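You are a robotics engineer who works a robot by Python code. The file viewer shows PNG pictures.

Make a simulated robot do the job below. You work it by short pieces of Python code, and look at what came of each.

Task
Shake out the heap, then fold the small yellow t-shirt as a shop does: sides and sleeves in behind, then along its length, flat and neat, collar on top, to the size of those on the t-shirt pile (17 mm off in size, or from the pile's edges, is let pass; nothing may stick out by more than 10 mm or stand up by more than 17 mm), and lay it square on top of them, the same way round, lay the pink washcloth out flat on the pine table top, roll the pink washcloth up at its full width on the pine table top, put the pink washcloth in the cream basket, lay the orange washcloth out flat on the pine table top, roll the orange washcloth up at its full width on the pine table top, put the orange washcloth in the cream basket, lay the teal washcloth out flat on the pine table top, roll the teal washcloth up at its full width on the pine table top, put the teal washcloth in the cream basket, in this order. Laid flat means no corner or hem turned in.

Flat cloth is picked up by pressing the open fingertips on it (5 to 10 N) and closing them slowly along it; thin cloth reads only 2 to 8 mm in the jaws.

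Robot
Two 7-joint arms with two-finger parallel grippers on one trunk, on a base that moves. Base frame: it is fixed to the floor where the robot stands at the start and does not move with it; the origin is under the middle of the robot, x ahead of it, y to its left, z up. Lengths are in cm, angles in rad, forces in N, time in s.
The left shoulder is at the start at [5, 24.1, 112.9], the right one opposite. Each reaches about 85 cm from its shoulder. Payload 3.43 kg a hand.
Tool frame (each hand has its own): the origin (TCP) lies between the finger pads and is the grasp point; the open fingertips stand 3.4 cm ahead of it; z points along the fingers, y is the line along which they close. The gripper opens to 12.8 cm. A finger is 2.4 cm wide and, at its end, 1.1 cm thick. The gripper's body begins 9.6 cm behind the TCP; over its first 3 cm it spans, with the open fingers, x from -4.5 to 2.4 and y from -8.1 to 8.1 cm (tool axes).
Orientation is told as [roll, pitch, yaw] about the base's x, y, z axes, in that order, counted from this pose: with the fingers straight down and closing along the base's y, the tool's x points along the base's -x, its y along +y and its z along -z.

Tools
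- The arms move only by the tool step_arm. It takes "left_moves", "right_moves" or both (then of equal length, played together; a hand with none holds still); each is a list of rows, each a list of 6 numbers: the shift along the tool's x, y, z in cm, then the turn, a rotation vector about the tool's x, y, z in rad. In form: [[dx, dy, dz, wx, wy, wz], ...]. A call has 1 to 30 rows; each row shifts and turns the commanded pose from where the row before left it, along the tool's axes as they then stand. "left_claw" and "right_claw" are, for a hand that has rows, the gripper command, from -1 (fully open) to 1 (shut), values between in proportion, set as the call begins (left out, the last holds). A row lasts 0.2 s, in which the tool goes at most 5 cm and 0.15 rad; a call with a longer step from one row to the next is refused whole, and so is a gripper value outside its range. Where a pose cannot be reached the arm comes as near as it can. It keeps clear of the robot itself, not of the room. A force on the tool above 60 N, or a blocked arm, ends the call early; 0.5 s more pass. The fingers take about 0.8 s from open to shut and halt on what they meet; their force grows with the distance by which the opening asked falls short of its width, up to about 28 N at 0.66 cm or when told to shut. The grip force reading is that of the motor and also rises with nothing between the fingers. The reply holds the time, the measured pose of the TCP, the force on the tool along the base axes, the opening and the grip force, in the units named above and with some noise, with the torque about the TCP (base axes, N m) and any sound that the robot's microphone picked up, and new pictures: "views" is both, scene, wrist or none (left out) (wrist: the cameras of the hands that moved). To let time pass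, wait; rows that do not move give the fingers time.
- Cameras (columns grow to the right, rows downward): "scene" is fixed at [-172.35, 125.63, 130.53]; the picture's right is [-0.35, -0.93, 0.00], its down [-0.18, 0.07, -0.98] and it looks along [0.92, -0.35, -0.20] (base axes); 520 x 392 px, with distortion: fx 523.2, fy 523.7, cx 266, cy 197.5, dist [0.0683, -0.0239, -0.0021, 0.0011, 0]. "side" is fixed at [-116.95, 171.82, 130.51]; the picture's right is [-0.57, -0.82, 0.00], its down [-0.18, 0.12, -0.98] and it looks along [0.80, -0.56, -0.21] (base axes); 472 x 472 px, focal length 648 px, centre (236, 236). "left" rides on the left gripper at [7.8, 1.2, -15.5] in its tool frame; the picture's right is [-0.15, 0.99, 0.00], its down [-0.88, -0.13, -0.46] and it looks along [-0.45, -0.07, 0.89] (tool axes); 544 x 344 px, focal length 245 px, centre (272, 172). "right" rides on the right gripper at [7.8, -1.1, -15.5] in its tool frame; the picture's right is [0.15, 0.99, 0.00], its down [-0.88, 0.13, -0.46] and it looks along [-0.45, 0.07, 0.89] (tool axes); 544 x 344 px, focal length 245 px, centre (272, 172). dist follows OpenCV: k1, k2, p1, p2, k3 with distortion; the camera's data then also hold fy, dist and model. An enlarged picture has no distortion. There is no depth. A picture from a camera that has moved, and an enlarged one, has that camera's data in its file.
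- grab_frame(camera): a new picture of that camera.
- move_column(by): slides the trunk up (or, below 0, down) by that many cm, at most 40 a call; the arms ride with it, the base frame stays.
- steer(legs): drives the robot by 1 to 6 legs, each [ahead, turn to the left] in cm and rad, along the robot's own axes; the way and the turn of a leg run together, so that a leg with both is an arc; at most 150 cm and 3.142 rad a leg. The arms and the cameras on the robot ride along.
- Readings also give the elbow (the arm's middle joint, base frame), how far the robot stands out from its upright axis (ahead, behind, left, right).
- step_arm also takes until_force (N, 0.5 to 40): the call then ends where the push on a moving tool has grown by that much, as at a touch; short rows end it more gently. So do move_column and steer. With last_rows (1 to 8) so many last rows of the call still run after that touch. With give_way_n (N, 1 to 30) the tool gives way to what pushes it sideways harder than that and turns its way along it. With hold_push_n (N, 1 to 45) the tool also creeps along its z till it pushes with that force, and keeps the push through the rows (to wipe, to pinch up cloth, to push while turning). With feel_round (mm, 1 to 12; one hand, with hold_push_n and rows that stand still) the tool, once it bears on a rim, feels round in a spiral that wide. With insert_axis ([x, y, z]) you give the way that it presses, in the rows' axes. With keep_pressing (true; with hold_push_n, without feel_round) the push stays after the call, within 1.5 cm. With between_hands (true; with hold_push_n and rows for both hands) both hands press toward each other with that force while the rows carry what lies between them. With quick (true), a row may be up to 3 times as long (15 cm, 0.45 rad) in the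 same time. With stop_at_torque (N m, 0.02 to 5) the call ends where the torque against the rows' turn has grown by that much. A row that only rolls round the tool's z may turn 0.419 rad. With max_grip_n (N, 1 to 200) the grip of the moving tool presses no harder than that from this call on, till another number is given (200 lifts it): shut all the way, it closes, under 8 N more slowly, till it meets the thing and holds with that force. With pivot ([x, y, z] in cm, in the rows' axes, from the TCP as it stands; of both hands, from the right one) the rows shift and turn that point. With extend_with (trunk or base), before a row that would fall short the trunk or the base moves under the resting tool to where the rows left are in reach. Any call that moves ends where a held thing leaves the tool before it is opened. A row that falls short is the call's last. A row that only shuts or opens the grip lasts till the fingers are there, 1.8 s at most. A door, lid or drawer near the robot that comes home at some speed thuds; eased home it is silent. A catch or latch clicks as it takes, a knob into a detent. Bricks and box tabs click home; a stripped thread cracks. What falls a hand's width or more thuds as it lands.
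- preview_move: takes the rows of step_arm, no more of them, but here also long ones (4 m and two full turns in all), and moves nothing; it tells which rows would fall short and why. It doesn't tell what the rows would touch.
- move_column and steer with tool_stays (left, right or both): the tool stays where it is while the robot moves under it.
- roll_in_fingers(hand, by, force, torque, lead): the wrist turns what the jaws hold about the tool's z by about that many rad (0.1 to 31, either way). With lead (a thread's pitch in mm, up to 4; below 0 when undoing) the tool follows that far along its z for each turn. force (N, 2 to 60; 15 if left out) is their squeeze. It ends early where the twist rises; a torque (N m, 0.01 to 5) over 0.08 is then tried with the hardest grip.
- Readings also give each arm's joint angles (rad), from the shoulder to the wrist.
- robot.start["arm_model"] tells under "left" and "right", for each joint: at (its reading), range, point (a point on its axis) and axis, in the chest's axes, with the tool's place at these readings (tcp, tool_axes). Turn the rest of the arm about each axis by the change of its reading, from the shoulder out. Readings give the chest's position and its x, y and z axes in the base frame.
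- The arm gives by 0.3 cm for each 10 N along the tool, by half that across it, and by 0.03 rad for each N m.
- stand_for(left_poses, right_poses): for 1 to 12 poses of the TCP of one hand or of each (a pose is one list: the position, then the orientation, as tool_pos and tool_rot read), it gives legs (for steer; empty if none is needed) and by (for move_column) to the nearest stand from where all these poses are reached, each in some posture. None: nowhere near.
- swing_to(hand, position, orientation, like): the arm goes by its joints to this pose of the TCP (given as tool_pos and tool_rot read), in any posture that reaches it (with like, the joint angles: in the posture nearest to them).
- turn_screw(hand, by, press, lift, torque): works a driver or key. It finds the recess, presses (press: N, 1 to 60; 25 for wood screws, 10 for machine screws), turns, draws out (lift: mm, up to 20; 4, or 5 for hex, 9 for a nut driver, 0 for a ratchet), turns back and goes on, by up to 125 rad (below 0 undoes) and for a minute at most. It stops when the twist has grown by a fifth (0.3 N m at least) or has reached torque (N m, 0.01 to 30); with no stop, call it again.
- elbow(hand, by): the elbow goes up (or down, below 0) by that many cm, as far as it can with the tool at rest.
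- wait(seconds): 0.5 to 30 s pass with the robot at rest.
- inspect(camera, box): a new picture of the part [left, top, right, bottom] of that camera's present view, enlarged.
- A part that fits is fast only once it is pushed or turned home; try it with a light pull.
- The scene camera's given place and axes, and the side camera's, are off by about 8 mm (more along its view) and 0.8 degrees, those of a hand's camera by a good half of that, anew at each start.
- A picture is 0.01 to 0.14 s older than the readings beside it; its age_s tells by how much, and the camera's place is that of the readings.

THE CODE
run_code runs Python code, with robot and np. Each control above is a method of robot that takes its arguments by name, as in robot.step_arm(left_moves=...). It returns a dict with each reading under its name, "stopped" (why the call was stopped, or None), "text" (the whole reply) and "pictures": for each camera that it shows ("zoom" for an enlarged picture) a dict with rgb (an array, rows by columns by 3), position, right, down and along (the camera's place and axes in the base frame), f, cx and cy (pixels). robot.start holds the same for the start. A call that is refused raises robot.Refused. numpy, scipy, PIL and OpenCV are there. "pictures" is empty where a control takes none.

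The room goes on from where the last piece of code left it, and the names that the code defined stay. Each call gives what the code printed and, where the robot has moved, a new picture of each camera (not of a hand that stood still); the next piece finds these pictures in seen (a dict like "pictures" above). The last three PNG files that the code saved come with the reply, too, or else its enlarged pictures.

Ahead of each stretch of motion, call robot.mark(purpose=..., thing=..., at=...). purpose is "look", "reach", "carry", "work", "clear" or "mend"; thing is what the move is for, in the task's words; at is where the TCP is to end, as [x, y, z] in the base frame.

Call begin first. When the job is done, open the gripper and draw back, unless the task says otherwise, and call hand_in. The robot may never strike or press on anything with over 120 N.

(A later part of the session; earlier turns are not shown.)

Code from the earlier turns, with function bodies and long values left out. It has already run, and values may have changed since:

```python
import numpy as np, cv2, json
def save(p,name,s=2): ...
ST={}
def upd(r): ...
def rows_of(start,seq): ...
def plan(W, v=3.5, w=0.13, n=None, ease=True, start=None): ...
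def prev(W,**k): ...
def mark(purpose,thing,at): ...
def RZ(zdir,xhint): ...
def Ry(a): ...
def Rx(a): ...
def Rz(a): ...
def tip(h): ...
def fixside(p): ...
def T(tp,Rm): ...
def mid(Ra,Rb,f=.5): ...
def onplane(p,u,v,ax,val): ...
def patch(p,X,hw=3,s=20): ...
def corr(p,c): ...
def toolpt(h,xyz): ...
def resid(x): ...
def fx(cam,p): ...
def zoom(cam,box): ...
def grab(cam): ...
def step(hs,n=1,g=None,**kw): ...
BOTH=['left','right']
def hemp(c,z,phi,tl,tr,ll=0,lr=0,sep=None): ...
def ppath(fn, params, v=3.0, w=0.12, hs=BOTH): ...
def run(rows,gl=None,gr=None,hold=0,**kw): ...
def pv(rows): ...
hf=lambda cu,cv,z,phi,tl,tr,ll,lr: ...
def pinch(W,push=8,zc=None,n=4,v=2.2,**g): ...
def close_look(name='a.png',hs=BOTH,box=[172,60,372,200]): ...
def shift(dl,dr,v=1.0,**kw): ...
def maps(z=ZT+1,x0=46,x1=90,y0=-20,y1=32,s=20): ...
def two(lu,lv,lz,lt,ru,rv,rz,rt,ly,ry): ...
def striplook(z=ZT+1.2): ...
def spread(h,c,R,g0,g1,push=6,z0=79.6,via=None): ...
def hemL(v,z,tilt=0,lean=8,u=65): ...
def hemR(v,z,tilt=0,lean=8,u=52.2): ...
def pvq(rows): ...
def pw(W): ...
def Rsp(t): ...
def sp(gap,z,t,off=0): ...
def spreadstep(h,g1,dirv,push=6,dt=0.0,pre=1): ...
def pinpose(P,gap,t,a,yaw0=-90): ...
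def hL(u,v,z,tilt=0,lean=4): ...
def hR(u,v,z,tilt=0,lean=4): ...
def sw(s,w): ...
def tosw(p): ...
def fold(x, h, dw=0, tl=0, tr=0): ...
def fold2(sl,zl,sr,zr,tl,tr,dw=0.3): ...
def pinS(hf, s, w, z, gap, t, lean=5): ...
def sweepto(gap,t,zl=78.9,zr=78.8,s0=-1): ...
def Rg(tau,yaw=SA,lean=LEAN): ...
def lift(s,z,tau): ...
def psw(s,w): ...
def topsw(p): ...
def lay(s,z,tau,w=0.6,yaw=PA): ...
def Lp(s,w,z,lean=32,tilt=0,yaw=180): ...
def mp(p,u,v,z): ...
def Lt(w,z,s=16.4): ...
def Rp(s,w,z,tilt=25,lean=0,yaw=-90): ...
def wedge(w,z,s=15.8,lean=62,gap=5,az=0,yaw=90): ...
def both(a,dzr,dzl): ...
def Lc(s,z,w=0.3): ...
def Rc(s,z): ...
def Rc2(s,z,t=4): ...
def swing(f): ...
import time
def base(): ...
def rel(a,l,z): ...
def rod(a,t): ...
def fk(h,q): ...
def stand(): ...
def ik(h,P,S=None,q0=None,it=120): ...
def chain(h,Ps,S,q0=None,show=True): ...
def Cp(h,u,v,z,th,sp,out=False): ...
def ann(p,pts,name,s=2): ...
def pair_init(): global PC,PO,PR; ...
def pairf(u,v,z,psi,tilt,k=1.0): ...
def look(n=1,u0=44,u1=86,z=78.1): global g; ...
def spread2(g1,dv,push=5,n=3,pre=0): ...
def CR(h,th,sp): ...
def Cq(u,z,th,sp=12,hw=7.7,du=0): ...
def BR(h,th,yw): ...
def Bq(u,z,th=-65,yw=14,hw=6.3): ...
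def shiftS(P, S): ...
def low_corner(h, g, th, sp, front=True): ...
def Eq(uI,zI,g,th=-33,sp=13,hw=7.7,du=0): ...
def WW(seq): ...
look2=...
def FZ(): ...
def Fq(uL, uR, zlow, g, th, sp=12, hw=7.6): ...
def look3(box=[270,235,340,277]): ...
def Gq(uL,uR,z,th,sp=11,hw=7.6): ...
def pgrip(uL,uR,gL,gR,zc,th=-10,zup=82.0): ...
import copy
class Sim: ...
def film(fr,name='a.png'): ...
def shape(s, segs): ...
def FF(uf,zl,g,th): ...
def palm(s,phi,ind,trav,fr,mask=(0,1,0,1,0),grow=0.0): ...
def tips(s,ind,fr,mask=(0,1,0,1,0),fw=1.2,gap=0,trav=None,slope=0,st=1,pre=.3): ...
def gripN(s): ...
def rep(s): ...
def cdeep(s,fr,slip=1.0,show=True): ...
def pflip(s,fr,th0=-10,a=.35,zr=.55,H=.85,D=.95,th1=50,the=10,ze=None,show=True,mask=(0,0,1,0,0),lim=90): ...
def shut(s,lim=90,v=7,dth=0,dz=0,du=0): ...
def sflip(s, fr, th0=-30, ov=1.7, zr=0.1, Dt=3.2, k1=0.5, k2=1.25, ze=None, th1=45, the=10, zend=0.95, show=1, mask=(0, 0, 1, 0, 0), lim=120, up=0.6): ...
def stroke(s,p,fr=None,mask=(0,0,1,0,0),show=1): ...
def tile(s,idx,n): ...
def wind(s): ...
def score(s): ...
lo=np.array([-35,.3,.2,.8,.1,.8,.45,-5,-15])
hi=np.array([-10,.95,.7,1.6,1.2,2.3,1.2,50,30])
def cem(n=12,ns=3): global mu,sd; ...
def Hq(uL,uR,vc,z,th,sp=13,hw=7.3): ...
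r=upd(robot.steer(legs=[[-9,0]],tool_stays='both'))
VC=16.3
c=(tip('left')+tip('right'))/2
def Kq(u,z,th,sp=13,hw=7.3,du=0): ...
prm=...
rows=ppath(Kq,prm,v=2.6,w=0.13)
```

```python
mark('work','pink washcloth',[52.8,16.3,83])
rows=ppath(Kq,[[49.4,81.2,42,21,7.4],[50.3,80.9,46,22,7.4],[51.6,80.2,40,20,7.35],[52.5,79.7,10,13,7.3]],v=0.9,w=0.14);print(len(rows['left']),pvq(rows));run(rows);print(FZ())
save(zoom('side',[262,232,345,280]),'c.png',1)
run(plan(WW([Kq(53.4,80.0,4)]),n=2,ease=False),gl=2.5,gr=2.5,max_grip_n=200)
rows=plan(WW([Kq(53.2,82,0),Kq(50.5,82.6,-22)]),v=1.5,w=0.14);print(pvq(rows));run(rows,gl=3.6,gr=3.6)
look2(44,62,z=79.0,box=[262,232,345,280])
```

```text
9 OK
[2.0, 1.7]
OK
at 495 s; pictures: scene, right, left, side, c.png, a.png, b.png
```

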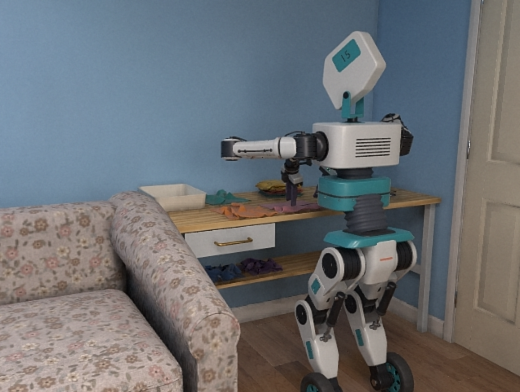

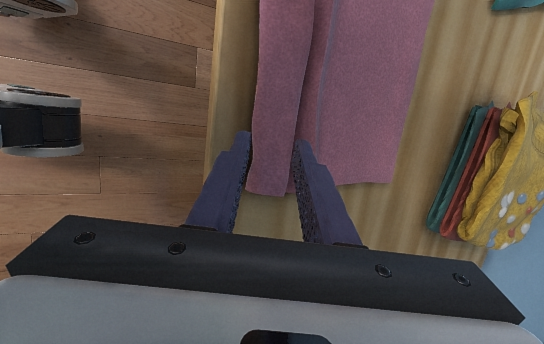

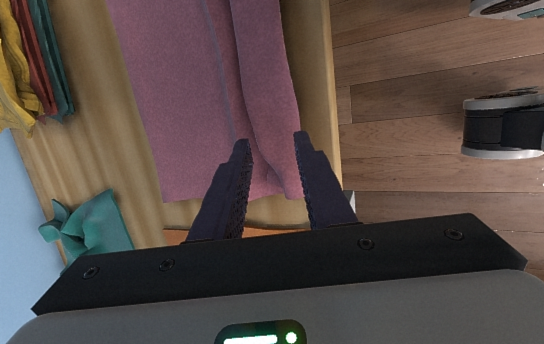

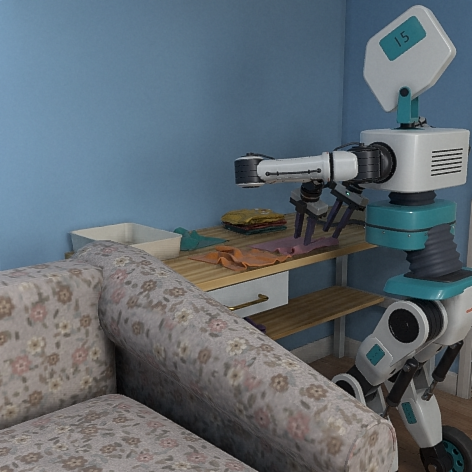

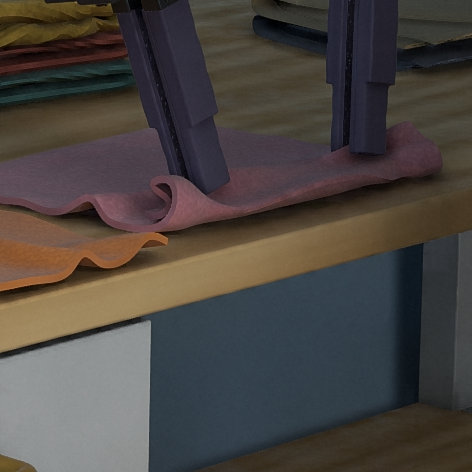

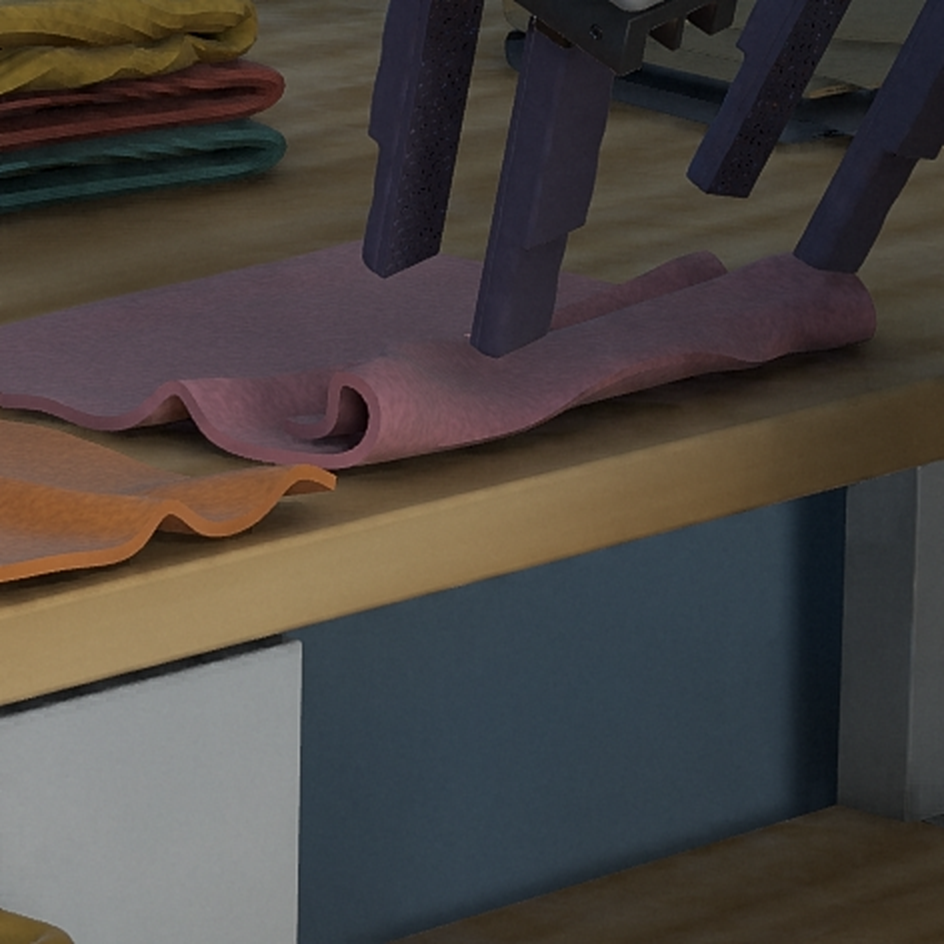

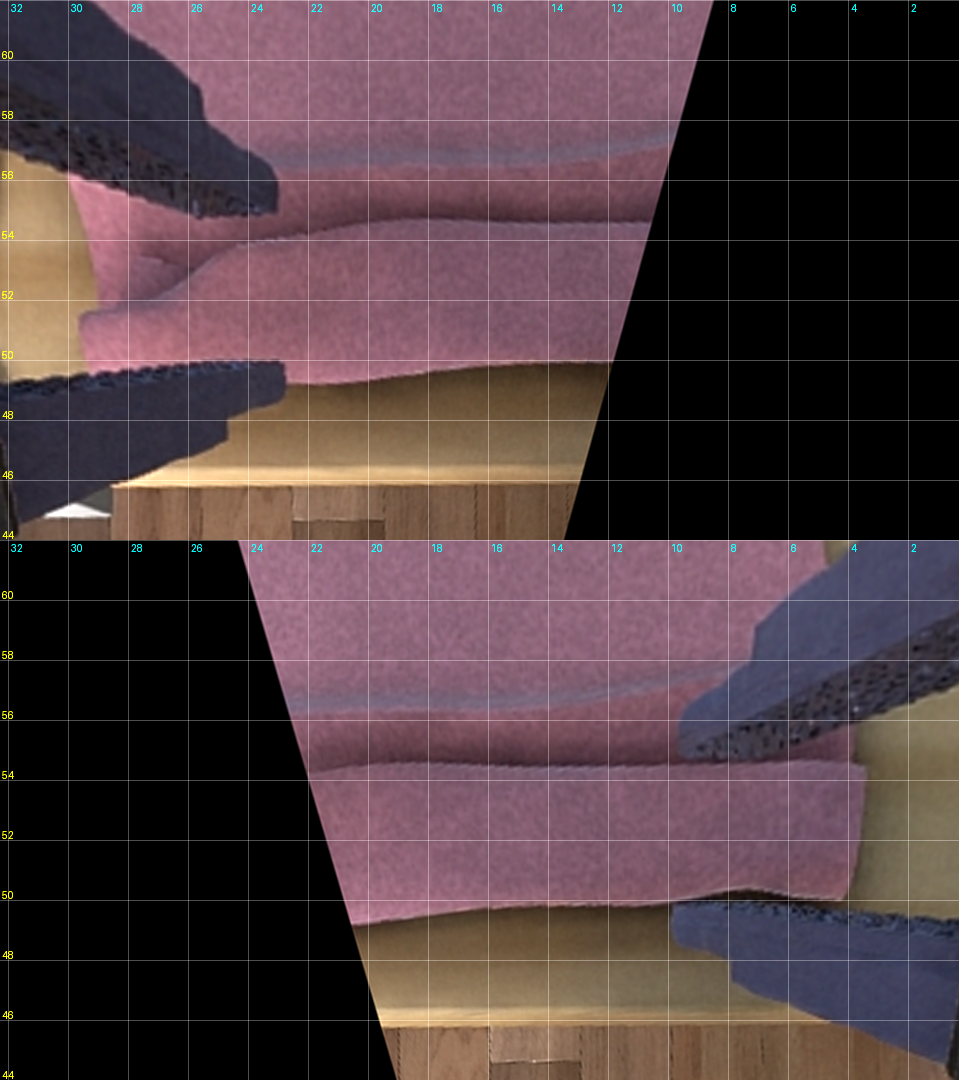

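```python
Z0=78.08
def Sq(uL,uR,g,th=-30,sp=13,hw=7.5,zl=78.05,dz=0):
    o={}
    for h,sg,u in [('left',1,uL),('right',-1,uR)]:
        c=low_corner(h,g,th,sp,front=False);o[h]=T([u,VC+sg*hw,zl-c[2]+dz],CR(h,th,sp))
    return o
def sgrip(rL,rR,w,ovf=.58,th=-30,hw=7.5,sp=13,gend=1.6,F=12,zl=78.05):
    ov=ovf*w;g=(ov+1)/np.cos(np.radians(th));uL,uR=[r+ov-(ov+1)/2 for r in (rL,rR)]
    rows=plan(WW([Sq(uL-.3,uR-.3,g,th,sp,hw,zl,1.6),Sq(uL,uR,g,th,sp,hw,zl)]),v=1.5,w=0.14);assert pvq(rows)=='OK',pvq(rows)
    run(rows,gl=g,gr=g,max_grip_n=200);f=[FZ()]
    n=max(2,int(np.ceil((g-gend)/1.25)))
    for gg in np.linspace(g,gend,n+1)[1:]:
        run(plan(WW([Sq(uL,uR,gg,th,sp,hw,zl+.05)]),n=2,ease=False),gl=gg,gr=gg);f.append(FZ())
    run(plan(WW([Sq(uL,uR,max(gend-.7,.8),th,sp,hw,zl+.08)]),n=2,ease=False),gl=0,gr=0,hold=1,max_grip_n=F);f.append(FZ())
    print('grip',f,[ST[h+'_finger_gap'] for h in BOTH]);return uL,uR
def sarc(uL,uR,D,back=1.0,k2=1.88,ztop=.81,ze=.55,th1=29,the=3,th=-30,hw=7.5,sp=13,sq=None):
    z=(tip('left')[2]+tip('right')[2])/2;bL,bR=back if np.ndim(back) else (back,back);a,b=uL-bL,uR-bR;k1=.6
    P=lambda k,zz,t,s_:[a+k*D,b+k*D,VC,zz,t,s_,hw]
    prm=[[uL,uR,VC,z,th,sp,hw],P(.03,z+.45*(Z0+ztop*D-z),th+14,sp),P(.2,z+.8*(Z0+ztop*D-z),(th+th1)/2+5,sp+2),P(k1,Z0+ztop*D,th1,sp+4),P(k1+.62*(k2-k1),Z0+(.7*ztop+.3*ze)*D,.7*th1+.3*the,sp+2),P(k2,Z0+ze*D,the,sp)]
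    rows=ppath(Hq,prm,v=1.2,w=0.14);assert pvq(rows)=='OK',pvq(rows)
    r=run(rows);print('arc',len(rows['left']),FZ(),[ST[h+'_finger_gap'] for h in BOTH]);return prm[-1]
def srel(e,nxt,zup,g=4.0):
    uL,uR,_,z,the,sp,hw=e;g0=max(ST[h+'_finger_gap'] for h in BOTH)
    run(plan(WW([Hq(uL+.9,uR+.9,VC,z+.3,the/2,sp,hw)]),n=2,ease=False),gl=g0+1.8,gr=g0+1.8,max_grip_n=200)
    rows=plan(WW([Hq(uL+.7,uR+.7,VC,zup-.5,-4,sp,hw),Hq(uL+nxt,uR+nxt,VC,zup,-24,sp,hw)]),v=1.6,w=0.145);assert pvq(rows)=='OK',pvq(rows);run(rows,gl=g,gr=g)
VC=16.7;mark('work','pink washcloth',[55,16.7,83])
uL,uR=sgrip(49.2,49.9,4.3)
save(zoom('side',[262,232,345,280]),'a.png');close_look('b.png',box=[172,20,372,190])
```

```text
grip [[0.2, 1.9], [0.3, 1.9], [0.6, 0.2], [0.7, 1.7]] [0.44, 0.44]
at 499 s; pictures: scene, right, left, side, a.png, b.png
```

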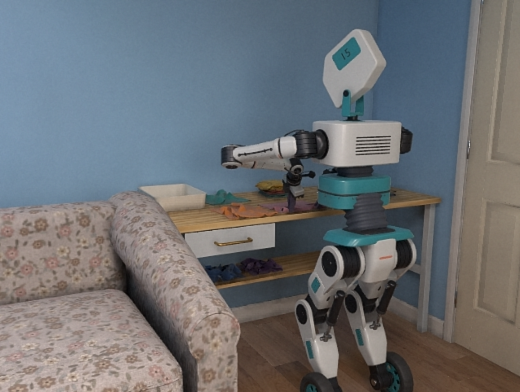

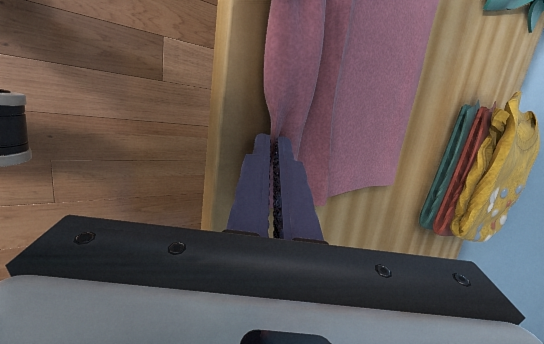

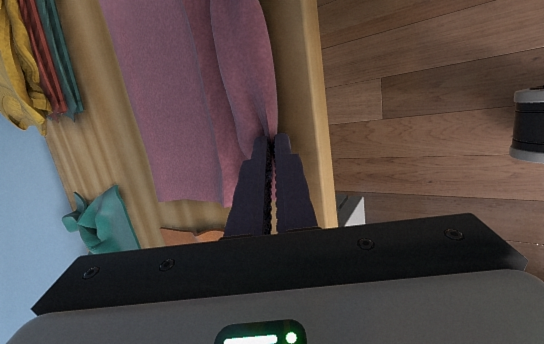

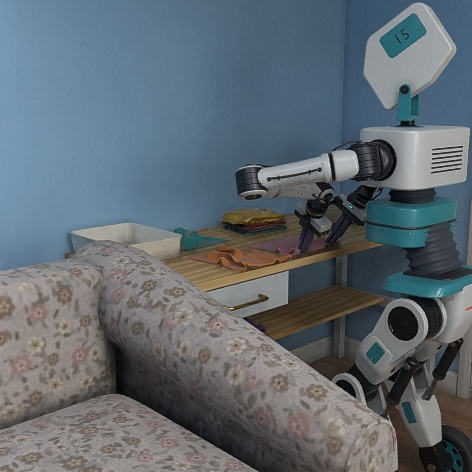

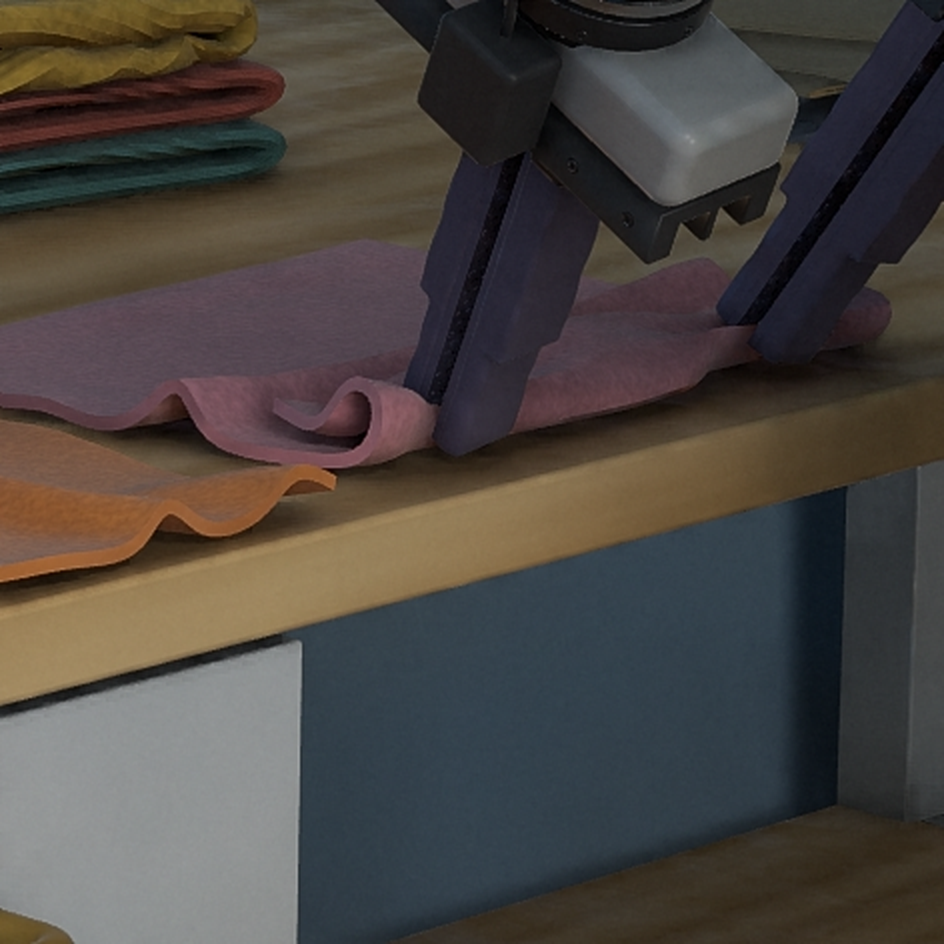

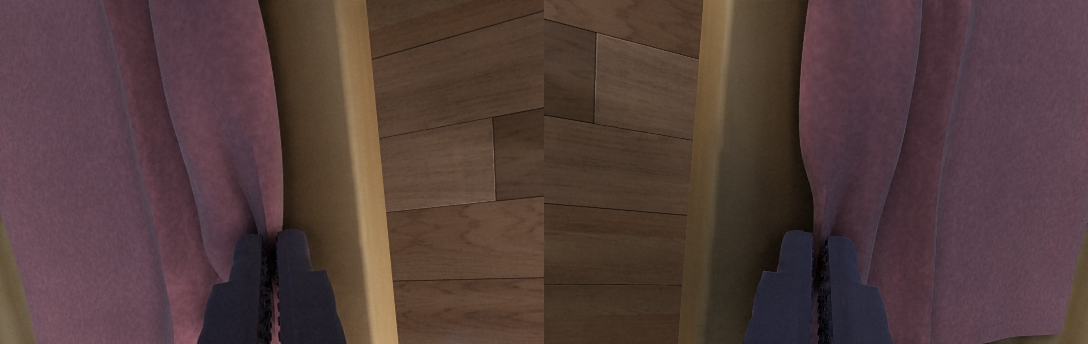

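```python
e=sarc(uL,uR,3.15,back=1.2,ztop=.92,ze=.58)
save(zoom('side',[255,230,340,278]),'c.png',1)
srel(e,-2.6,83)
look2(44,66,z=79.3,box=[255,230,340,278])
```

```text
arc 14 [2.7, 2.6] [0.42, 0.42]
at 506 s; pictures: scene, right, left, side, c.png, a.png, b.png
```

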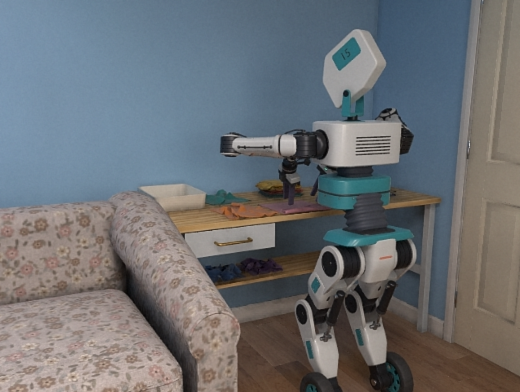

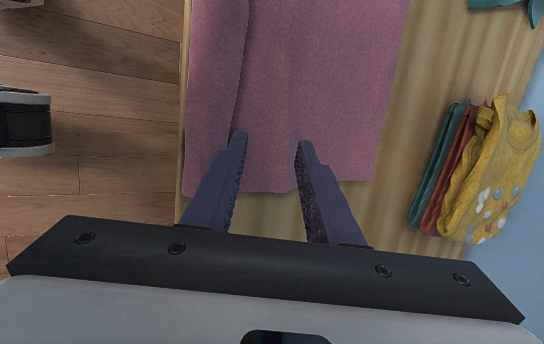

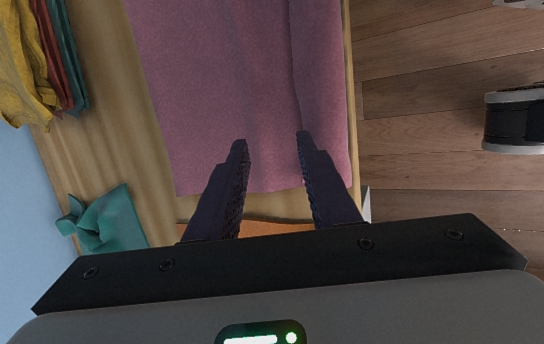

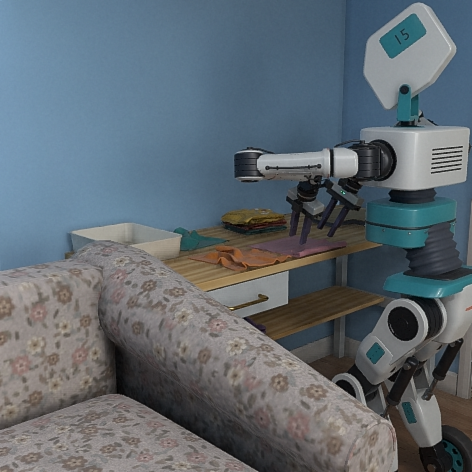

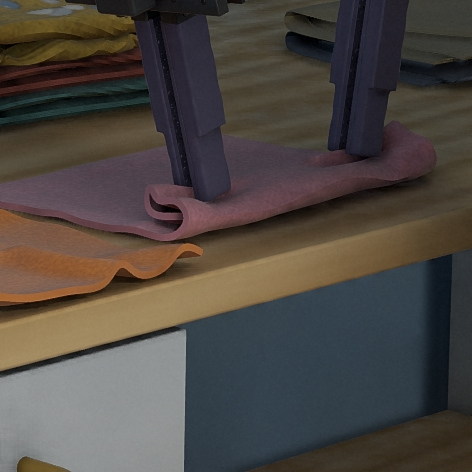

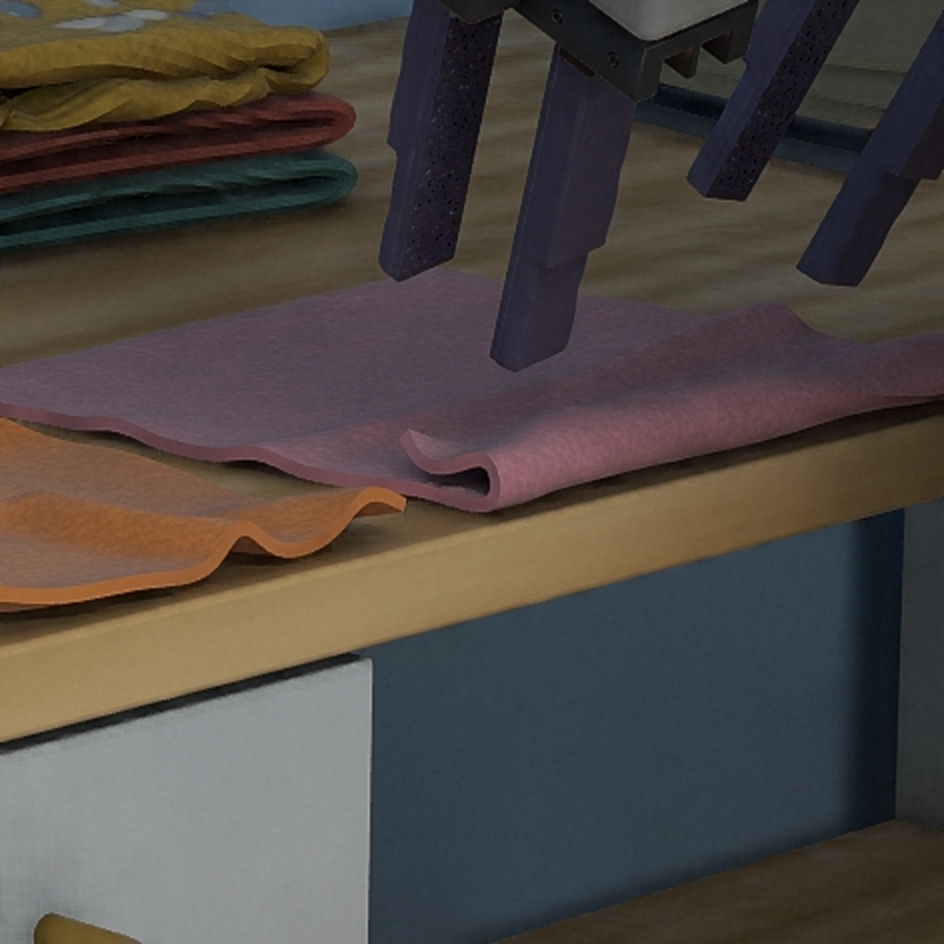

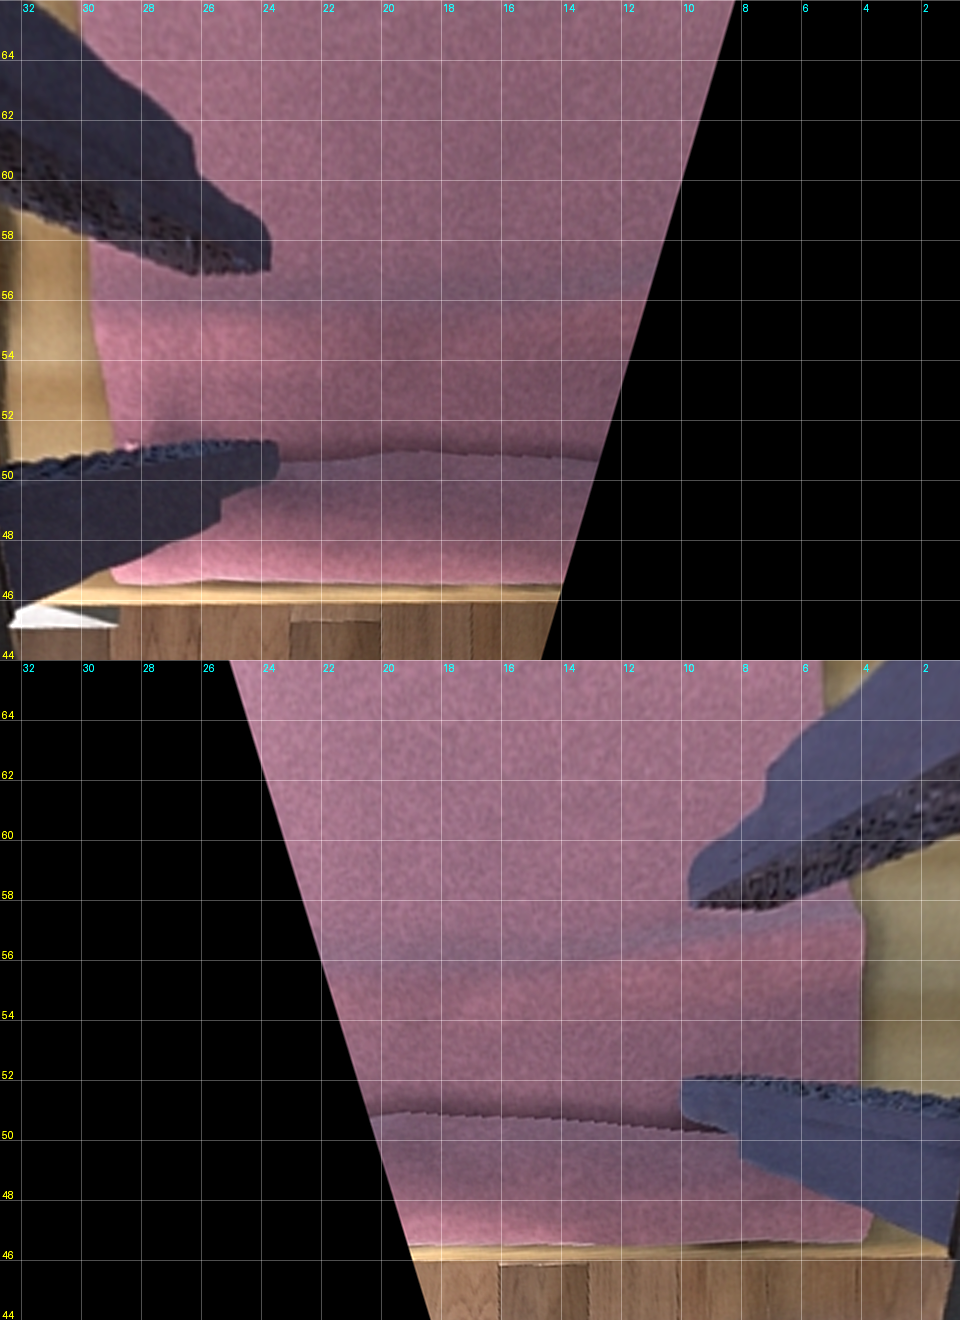

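```python
t0=time.time();rng=np.random.default_rng(1);n=48
PP=[dict(Lg=rng.uniform(1.0,1.4),Mf=rng.uniform(.15,1.1),G=float(np.exp(rng.uniform(np.log(60),np.log(500)))),mt=rng.uniform(.2,.7),mc=rng.uniform(.3,1.0),mp=rng.uniform(.9,1.4)) for i in range(n)]
O={}
s=Sim(PP,N=37);shape(s,[(1.2,0),(3.8,180)]);s.rest(.4);r,f,hh=s.box(0);O['Aw'],O['Ah']=f-r,hh
# F tuck and the low arc
s=Sim(PP,N=37);shape(s,[(2.9,0),(1.3,180),(4.0,0),(1.6,90)]);X=s.X[0];uc=(X[1].real+X[7].real)/2
s.put((uc,X.imag.max()-1.35,abs(X[1].real-X[7].real)+.25,0));shut(s,lim=300,v=15);g=s.f[:,2].copy();s.move((uc-1,4.6,g,5),(uc-3,3.6,g,12),v=12);u=uc-3
s.move((u+1,3.1,g,42),(u+1.9,2.8,g,46),(u+3.2,2.1,g,40),(u+4.1,1.6,g,10),(u+5,1.9,g+2,4),(u+4.8,4,g+3,0),v=12);s.put((0,20,0,0));s.rest(.2);r,f,hh=s.box(0);O['Dw'],O['Dr'],O['Dt']=f-r,r-u,s.turns()[:,0];sD=copy.deepcopy(s)
stroke(s,[-30,.58,.45,.92,.6,1.88,.58,29,3]);r2,f2,hh=s.box(0);O['Et'],O['Ew']=s.turns()[:,0],f2-r2
# P1 and P2
s=Sim(PP,N=37);shape(s,[(3.0,0),(3.8,180)]);s.rest(.3);r,f,hh=s.box(2);c=r+.85;s.put((c,3,5.2,-6));s.move((c,.92,5.2,-6));shut(s,lim=200,v=10);g=s.f[:,2].copy()
s.move((c-.8,2.7,g,8),(c-1,3.8,g,30),(c-.3,3.8,g,52),(c+1.1,2.9,g,52),(c+2.3,2.1,g,42),(c+3,1.45,g,10),(c+3.8,1.7,g+1.7,2),(c+4,4,g+3,0),v=12);s.put((0,20,0,0));s.rest(.2);r,f,hh=s.box(0);O['Bw'],O['Bh'],O['Bt']=f-r,hh,s.turns()[:,0]
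r,f,hh=s.box(2);c=r+.6;s.put((c,3.5,5.1,-10));s.move((c,1.2,5.1,-10));shut(s,lim=200,v=10);g=s.f[:,2].copy()
s.move((c+.1,2.7,g,6),(c+.3,3.5,g,30),(c+1.2,3.6,g,50),(c+3.1,4.8,g,54),(c+5.1,4.3,g,50),(c+6.8,3.2,g,36),(c+7.6,2.3,g,10),(c+8.4,2.6,g+2,4),(c+8,5,g+3,0),v=12);s.put((0,20,0,0));s.rest(.2);r,f,hh=s.box(0);O['Cw'],O['Ch'],O['Ct']=f-r,hh,s.turns()[:,0]
tg=dict(Aw=(3,.4),Ah=(1.65,.2),Dw=(4.4,.4),Dr=(1.4,.6),Et=(.55,.35),Ew=(4,.8),Bw=(4.6,.4),Bh=(1.85,.3),Bt=(1,.2),Cw=(6,.5),Ct=(1.2,.3))
err=sum(np.minimum(((O[k]-a)/b)**2,9) for k,(a,b) in tg.items());idx=np.argsort(err)
print(list(O));
for i in idx[:10]: print(round(err[i],1),{k:round(v,2) for k,v in PP[i].items()},np.array([O[k][i] for k in O]).round(1))
print(time.time()-t0)
```

```text
['Aw', 'Ah', 'Dw', 'Dr', 'Dt', 'Et', 'Ew', 'Bw', 'Bh', 'Bt', 'Cw', 'Ch', 'Ct']
14.0 {'Lg': 1.28, 'Mf': 0.32, 'G': 139.01, 'mt': 0.2, 'mc': 0.48, 'mp': 1.11} [2.6 1.4 4.5 1.2 1.  1.3 4.2 4.  2.4 1.  6.5 1.7 1. ]
16.8 {'Lg': 1.21, 'Mf': 0.26, 'G': 225.05, 'mt': 0.59, 'mc': 0.73, 'mp': 1.36} [2.7 1.4 4.7 1.7 1.  1.3 4.4 5.7 1.8 1.  5.7 1.7 1. ]
18.4 {'Lg': 1.25, 'Mf': 0.74, 'G': 64.22, 'mt': 0.6, 'mc': 0.85, 'mp': 1.36} [2.6 1.5 4.2 1.3 1.  1.3 4.1 3.6 2.4 1.  6.7 1.8 1. ]
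18.5 {'Lg': 1.15, 'Mf': 0.63, 'G': 62.17, 'mt': 0.45, 'mc': 0.98, 'mp': 1.04} [2.7 1.4 4.2 1.3 1.  1.4 3.9 3.4 2.1 1.  5.8 1.9 1. ]
20.3 {'Lg': 1.25, 'Mf': 0.81, 'G': 181.29, 'mt': 0.35, 'mc': 0.58, 'mp': 1.37} [2.6 1.6 4.5 1.8 1.  1.4 4.3 3.6 2.5 1.  6.5 1.8 1. ]
20.9 {'Lg': 1.23, 'Mf': 0.95, 'G': 279.96, 'mt': 0.38, 'mc': 0.61, 'mp': 1.08} [2.6 1.6 4.2 1.4 1.  1.5 4.1 3.1 2.3 1.  6.5 1.8 1. ]
21.9 {'Lg': 1.2, 'Mf': 0.9, 'G': 112.15, 'mt': 0.58, 'mc': 0.67, 'mp': 0.97} [2.6 1.6 4.2 1.4 1.  1.4 3.9 3.  2.5 1.1 6.4 1.8 1. ]
22.2 {'Lg': 1.33, 'Mf': 0.54, 'G': 192.41, 'mt': 0.21, 'mc': 0.83, 'mp': 1.17} [2.5 1.8 4.4 1.2 1.  1.4 4.2 3.4 2.4 1.  6.4 1.9 1. ]
22.8 {'Lg': 1.28, 'Mf': 0.63, 'G': 70.65, 'mt': 0.44, 'mc': 0.45, 'mp': 0.97} [2.6 1.5 4.1 1.3 1.  1.4 3.9 3.6 2.5 1.  7.  1.8 1. ]
23.2 {'Lg': 1.33, 'Mf': 0.99, 'G': 243.34, 'mt': 0.32, 'mc': 0.84, 'mp': 1.01} [2.6 1.8 4.1 1.4 1.  1.4 4.  3.1 2.5 1.  6.3 2.1 1. ]
46.845383405685425
at 506 s; pictures: none, as the robot has not moved
```

```python
t0=time.time();PE=[PP[i] for i in idx[:5]]+[dict(Lg=1.25,Mf=.25,G=45,mt=.4,mc=.5,mp=1.2)]
P1=[-30,.55,.5,1.38,.7,2.1,.58,48,6]
s=Sim(PE,N=37);shape(s,[(2.35,0),(3.8,180)]);s.rest(.4);rep(s);fr=[s.pic()];s_f4=copy.deepcopy(s);stroke(s,P1,fr,show=2);rep(s);s_c4=copy.deepcopy(s);film(fr)
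def score(s):
    r,f,h=s.box(0);w=f-r;return s.turns().min(1)*.5+.5*s.turns().mean(1)-.2*np.abs(w-h)-.15*np.maximum(w-4.3,0)
mu=np.array([-29,.6,.45,1.0,.6,1.85,.58,34,4.]);sd=np.array([2,.1,.06,.15,.15,.2,.08,10,6.]);lo[0]=-31
def cem2(s0,n=10,ns=2,ix=(0,1,2,5)):
    global mu,sd
    Pm=np.clip(mu+sd*rng.standard_normal((n,9)),lo,hi);Pm[0]=mu;s=tile(s0,list(ix),n);p=np.repeat(Pm,len(ix),0)
    for i in range(ns): stroke(s,(p+np.array([0,.04,.04,.04,.04,.06,.03,0,0])*rng.standard_normal(p.shape)).T)
    S_=np.nan_to_num(score(s)).reshape(n,-1);sc=.7*S_.mean(1)+.3*S_.min(1);k=np.argsort(-sc)[:3];mu=.75*Pm[k].mean(0)+.25*mu;sd=.7*sd+.3*Pm[k].std(0);print(sc.round(2),mu.round(2))
for it in range(4): cem2(s_c4)
print(time.time()-t0)
```

```text
w [4.1 4.2 4.1 4.2 4.1 4.1] h [1.4 1.4 1.4 1.3 1.5 1.4] turns [0.51 0.5  0.52 0.5  0.53 0.51] [0.51 0.5  0.52 0.5  0.53 0.51] u [-0.6 -0.6 -0.6 -0.6 -0.6 -0.6]
w [4.2 4.2 4.1 4.1 4.  4.1] h [2.2 1.4 1.5 1.3 2.3 1.4] turns [1.   0.5  0.53 0.5  1.   0.52] [1.   0.5  0.53 0.5  1.   0.52] u [ 2.6 -0.6 -0.6 -0.7  2.6 -0.6]
[ 0.34  0.36  0.11  0.31  0.41  0.41 -0.38  0.32  0.24 -0.14] [-28.49   0.64   0.46   0.98   0.57   1.81   0.61  30.85   3.56]
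[ 0.69 -0.02  0.19  0.26  0.15  0.33  0.65 -0.14  0.49 -0.14] [-27.43   0.67   0.47   1.     0.58   1.65   0.61  32.48   0.76]
[0.51 0.33 0.47 0.3  0.49 0.73 0.76 0.41 0.58 0.5 ] [-27.29   0.7    0.44   1.05   0.61   1.69   0.59  34.04   1.53]
[ 0.84  0.14  0.58 -0.01  0.57  0.3   0.3   0.59  0.49 -0.04] [-27.36   0.66   0.47   1.08   0.59   1.69   0.58  32.07   2.67]
77.65838313102722
at 506 s; pictures: a.png
```

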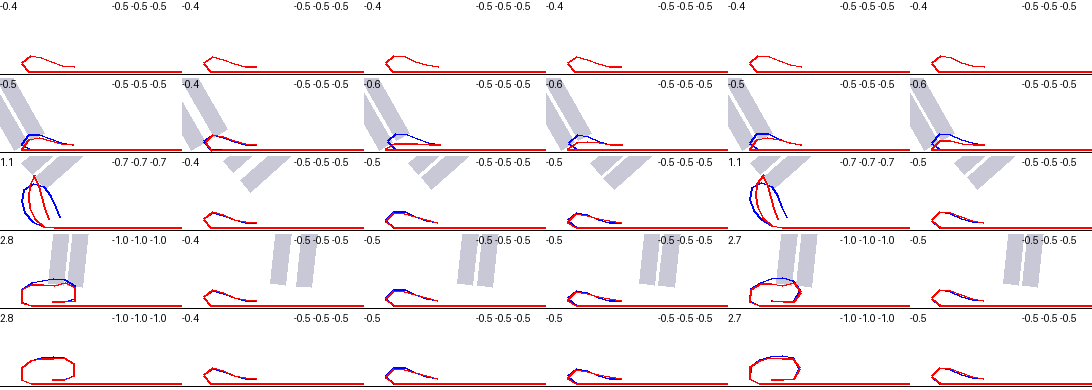

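```python
def stroke1(s,p,fr=None,zr=-.35,th0=-30,ov=2.1):
    bk,ztop,k1,th1,k2,ze,the,dl,zl=[np.broadcast_to(x,(s.B,)).astype(float) for x in p]
    s.mask=np.array((0,0,1,0,0),float);s.fw=1.1;r,f,hh=s.box(2);t=np.radians(-th0);zr_=zr+1.1*np.sin(t);g=(ov+1.0)/np.cos(t)+0*r;cu=r+ov-g/2*np.cos(t)-.2;cz=zr_+g/2*np.sin(t)
    s.put((cu,cz+2,g,th0));s.move((cu,cz,g,th0),v=14);shut(s,lim=200,v=10,dz=(.55-cz)/(g-.7));g=s.f[:,2].copy();u,z=s.f[:,0].copy(),s.f[:,1].copy()
    sh=lambda:fr.append(s.pic()) if fr is not None else 0
    sh();s.move((u-bk,.8*ztop,g,(th0+th1)/2),(u+k1,ztop,g,th1),v=12);sh()
    s.move((u+k1+.6*(k2-k1),.65*ztop+.35*ze,g,th1),(u+k2,ze,g,(th1+the)/2),v=12);sh();s.move((u+k2-dl,zl,g,the),v=8);sh()
    s.move((u+k2-dl+1,zl+.3,g+2,the*.5),(u+k2-dl+1,zl+2,g+3,0),v=12);s.put((0,20,0,0));s.rest(.15);sh()
def overlap(s):
    o=[]
    for x in s.X:
        d=np.abs(x[8:]-x[0]);o.append([x[0].real-x.real.min(),(8+d.argmin())*s.l])
    return np.array(o).reshape(s.B,s.S,2)
t0=time.time();s=Sim(PE,N=49);shape(s,[(2.3,0),(3.8,180)]);s.rest(.4);s_f4=copy.deepcopy(s)
m1=np.array([.3,3.8,1.8,45,5.6,1.8,10,.8,1.5]);d1=np.array([.5,.5,.6,6,.7,.35,10,.7,.25]);l1=np.array([-1,2.5,0,15,3.5,1.2,-15,-.5,1.15]);h1=np.array([2,5.2,4,50,8,3,35,3,2.5])
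for it in range(5):
    n=12;ix=[0,1,2,5];Pm=np.clip(m1+d1*rng.standard_normal((n,9)),l1,h1);Pm[0]=m1;s=tile(s_f4,ix,n);stroke1(s,(np.repeat(Pm,4,0)+np.array([.1,.1,.15,0,.15,.1,0,.15,.08])*rng.standard_normal((n*4,9))).T)
    ov_=overlap(s);S_=(np.minimum(s.turns().min(1),1.1)*4-.5*ov_[:,:,0].mean(1)-.25*ov_[:,:,1].mean(1)).reshape(n,-1);sc=.6*S_.mean(1)+.4*S_.min(1);k=np.argsort(-sc)[:3];m1=.8*Pm[k].mean(0)+.2*m1;d1=.75*d1+.25*Pm[k].std(0);print(sc.round(1),m1.round(2))
s=copy.deepcopy(s_f4);fr=[s.pic()];stroke1(s,m1,fr);rep(s);print(overlap(s)[:,0].T.round(1));s_c4=copy.deepcopy(s)
for i in range(2): stroke(s,[-30,.6,.45,1.0,.6,1.8,.58,33,4],fr,show=1-i);rep(s)
film(fr);print(time.time()-t0)
```

```text
[-0.2 -3.4 -0.6 -3.2 -0.4 -1.   0.  -0.2 -1.  -0.8 -1.  -0.1] [ 0.25  3.71  1.98 43.46  5.64  1.8  10.83  0.2   1.43]
[ 1.7  1.3  1.1 -0.1 -0.9 -0.9  1.3  1.5 -2.3 -0.1 -0.3 -0.6] [ 0.19  3.67  2.18 41.11  5.7   1.88  6.46  0.11  1.35]
[ 1.7  1.6 -0.2 -1.1 -2.1  1.7  1.2 -3.1 -0.1 -0.1 -1.  -0.4] [ 0.01  3.66  2.08 40.95  6.09  1.61  7.66 -0.12  1.27]
[ 1.8 -1.9 -0.  -0.2 -2.2 -0.2 -0.4 -0.1 -0.2  1.7 -0.2  1.6] [-0.08  3.75  2.25 38.83  5.96  1.54  6.93 -0.24  1.36]
[ 1.8  1.6 -2.2 -0.   1.6 -2.2 -0.4 -2.3 -2.1  1.4  1.6 -0.2] [-0.08  3.74  2.4  38.26  6.19  1.5   6.22 -0.17  1.38]
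w [3.6 3.7 3.4 3.4 3.6 3.6] h [2.3 2.1 2.3 2.1 2.3 2.2] turns [1.03 1.01 1.05 1.04 1.04 1.01] [1.03 1.01 1.05 1.04 1.04 1.01] u [2.6 2.7 2.7 2.6 2.8 2.7]
[[0.5 0.6 0.4 0.3 0.5 0.6]
 [8.  8.  7.4 7.4 8.  8. ]]
w [3.6 4.4 3.3 3.3 3.9 3.4] h [2.6 2.1 2.6 2.4 2.8 2.5] turns [1.45 1.02 1.51 1.58 1.23 1.46] [1.45 1.02 1.51 1.58 1.23 1.46] u [5.1 4.1 5.3 5.2 4.9 5.1]
w [4.7 4.5 3.3 3.2 5.  4.5] h [2.2 2.2 2.8 2.6 2.5 2.2] turns [1.61 1.57 1.79 2.06 1.47 1.59] [1.61 1.57 1.79 2.06 1.47 1.59] u [7.9 7.3 7.5 7.8 8.  7.6]
87.9244773387909
at 506 s; pictures: a.png
```

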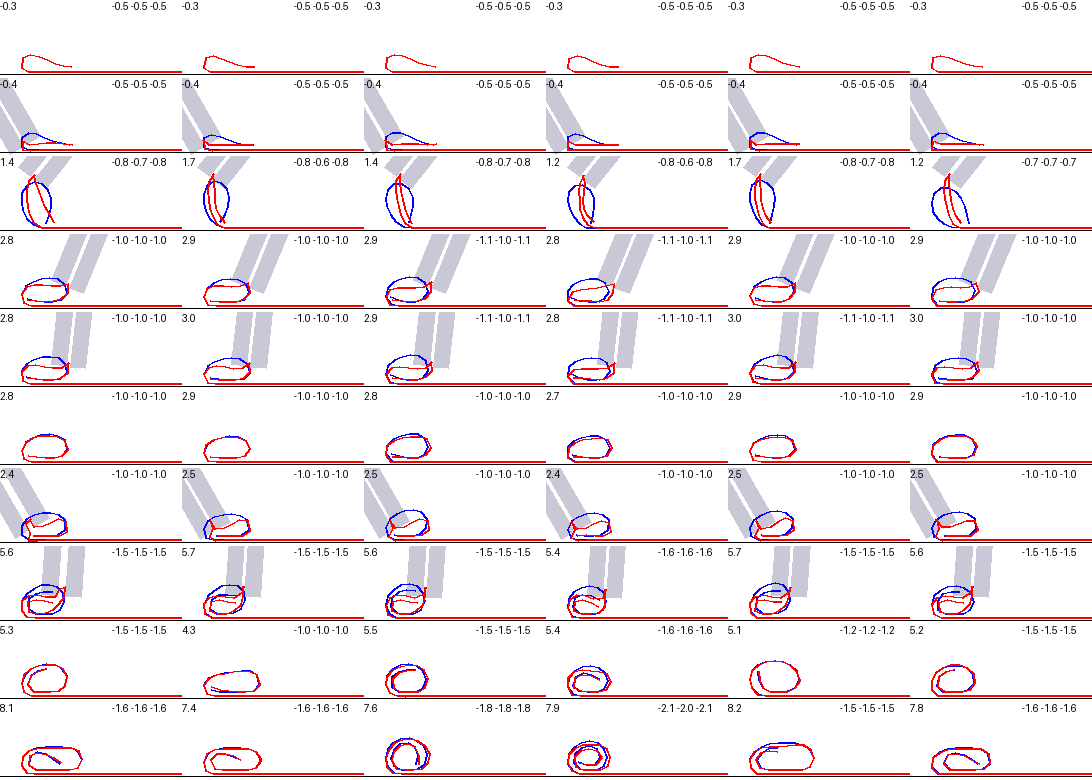

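```python
t0=time.time();mu=np.array([-30,.6,.38,.95,.7,2.05,.52,32,5.]);sd=np.array([1,.1,.06,.13,.15,.2,.07,8,6.]);hi[5]=2.7;lo[6]=.38
for it in range(4): cem2(s_c4,n=9,ns=2,ix=(0,1,4,5))
s=copy.deepcopy(s_c4);fr=[s.pic()]
for i in range(5): stroke(s,mu,fr,show=(2 if i==0 else 1 if i==3 else 0));rep(s)
film(fr);print(time.time()-t0)
```

```text
[1.01 0.51 1.24 0.26 1.39 0.68 0.4  1.37 0.9 ] [-29.79   0.55   0.39   0.92   0.63   1.93   0.48  31.7    6.4 ]
[1.37 1.52 1.2  1.32 1.19 1.43 1.24 1.02 0.93] [-30.33   0.53   0.4    0.9    0.66   1.94   0.49  31.53   4.45]
[1.45 0.95 1.26 1.4  0.99 1.2  1.48 1.43 0.91] [-30.66   0.49   0.4    0.91   0.61   2.04   0.48  33.88   6.56]
[1.49 0.81 1.06 1.46 1.2  1.59 1.54 0.84 0.97] [-30.74   0.49   0.42   0.92   0.56   2.03   0.47  33.26   6.65]
w [3.6 3.6 3.4 3.3 3.6 3.5] h [2.3 2.2 2.4 2.3 2.4 2.5] turns [1.59 1.6  1.54 1.63 1.61 1.48] [1.59 1.6  1.54 1.63 1.61 1.48] u [5.7 5.8 5.4 5.4 5.9 5.3]
w [3.7 3.5 3.3 3.4 3.6 3.9] h [2.3 2.5 2.7 2.2 2.6 2.3] turns [1.59 2.02 2.03 1.62 2.02 1.59] [1.59 2.02 2.03 1.62 2.02 1.59] u [5.9 8.4 7.9 5.3 8.7 7. ]
w [3.7 3.5 3.1 3.1 3.8 3.9] h [2.6 2.7 2.9 2.6 2.9 2.6] turns [2.04 2.51 2.44 2.05 2.48 2.01] [2.04 2.51 2.44 2.05 2.48 2.01] u [ 9.2 11.   9.8  7.4 12.2 10. ]
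w [3.7 3.8 3.5 3.1 3.7 4. ] h [3.  2.9 3.  2.8 3.2 2.8] turns [2.42 3.01 2.49 2.52 2.96 2.54] [2.42 3.01 2.49 2.52 2.96 2.54] u [12.4 14.  11.3 10.1 14.5 13.2]
w [4.2 3.7 3.6 3.1 4.  3.9] h [2.9 3.1 3.1 2.9 3.2 3.1] turns [2.57 2.77 3.03 2.48 3.52 3.01] [2.57 2.77 3.03 2.48 3.52 3.01] u [15.9 13.5 14.4 10.5 17.8 16. ]
106.78757357597351
at 506 s; pictures: a.png
```

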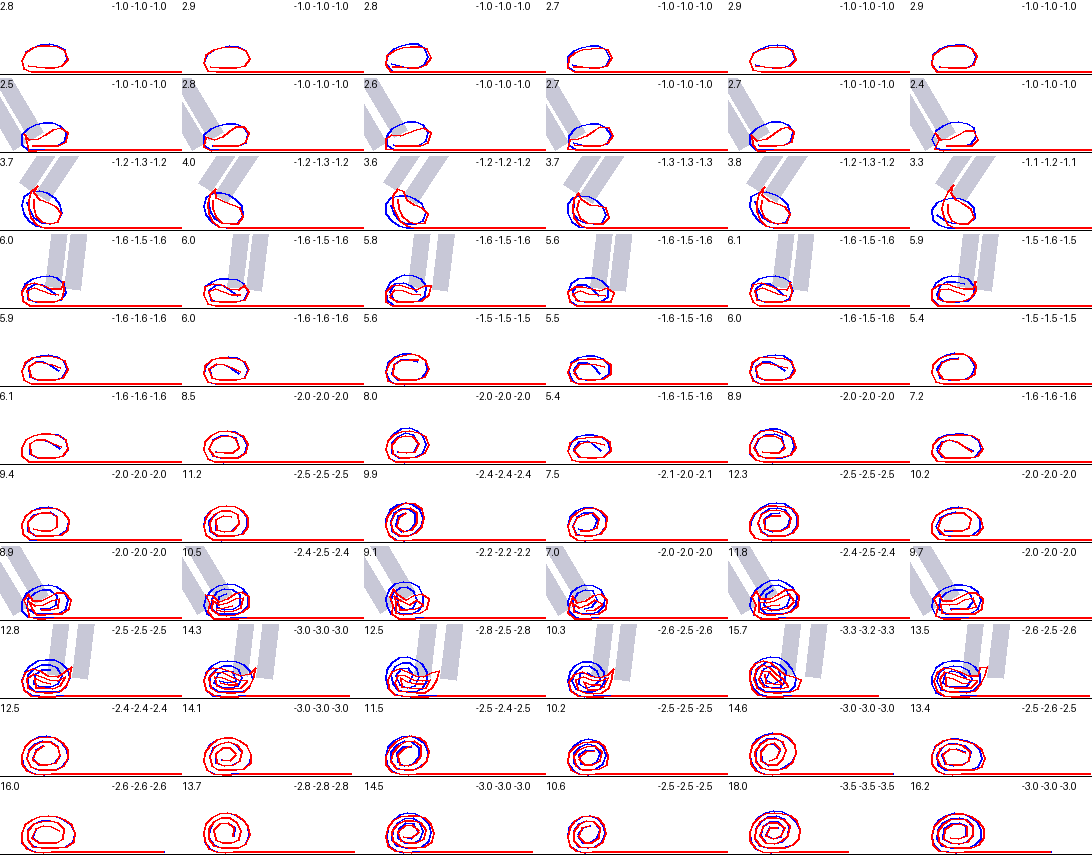

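```python
VC=16.5;HW=8.6
mark('work','pink washcloth',[51.5,16.5,84.5])
K2=lambda u,z,th,sp=12,hw=HW:Hq(u,u,VC,z,th,sp,hw)
rows=plan(WW([K2(47.2,81.6,-29),K2(47.0,79.25,-30)]),v=1.5,w=0.14);print(pvq(rows));run(rows,gl=3.6,gr=3.6,max_grip_n=200);f=[FZ()]
for gg,z in [(2.5,78.95),(1.5,78.75)]:
    run(plan(WW([K2(47.0,z,-30)]),n=2,ease=False),gl=gg,gr=gg);f.append(FZ())
run(plan(WW([K2(47.0,78.68,-30)]),n=2,ease=False),gl=0,gr=0,hold=1,max_grip_n=14);f.append(FZ());print(f,[ST[h+'_finger_gap'] for h in BOTH])
save(zoom('side',[268,235,350,282]),'c.png',1)
if min(ST[h+'_finger_gap'] for h in BOTH)>0.3:
    rows=ppath(K2,[[47,78.68,-30,12,HW],[46.9,80.2,-14,13,HW+.05],[47.5,81.5,10,15,HW+.15],[49.4,81.9,40,19,HW+.25]],v=1.2,w=0.14);print(pvq(rows));run(rows,hold=1);print(FZ(),[ST[h+'_finger_gap'] for h in BOTH])
look3([268,235,350,282])
```

```text
OK
[[1.4, 1.2], [0.9, 0.9], [1.4, 2.3], [2.9, 5.2]] [0.5, 0.59]
OK
[3.9, 1.9] [0.46, 0.44]
at 513 s; pictures: scene, right, left, side, c.png, a.png, b.png
```

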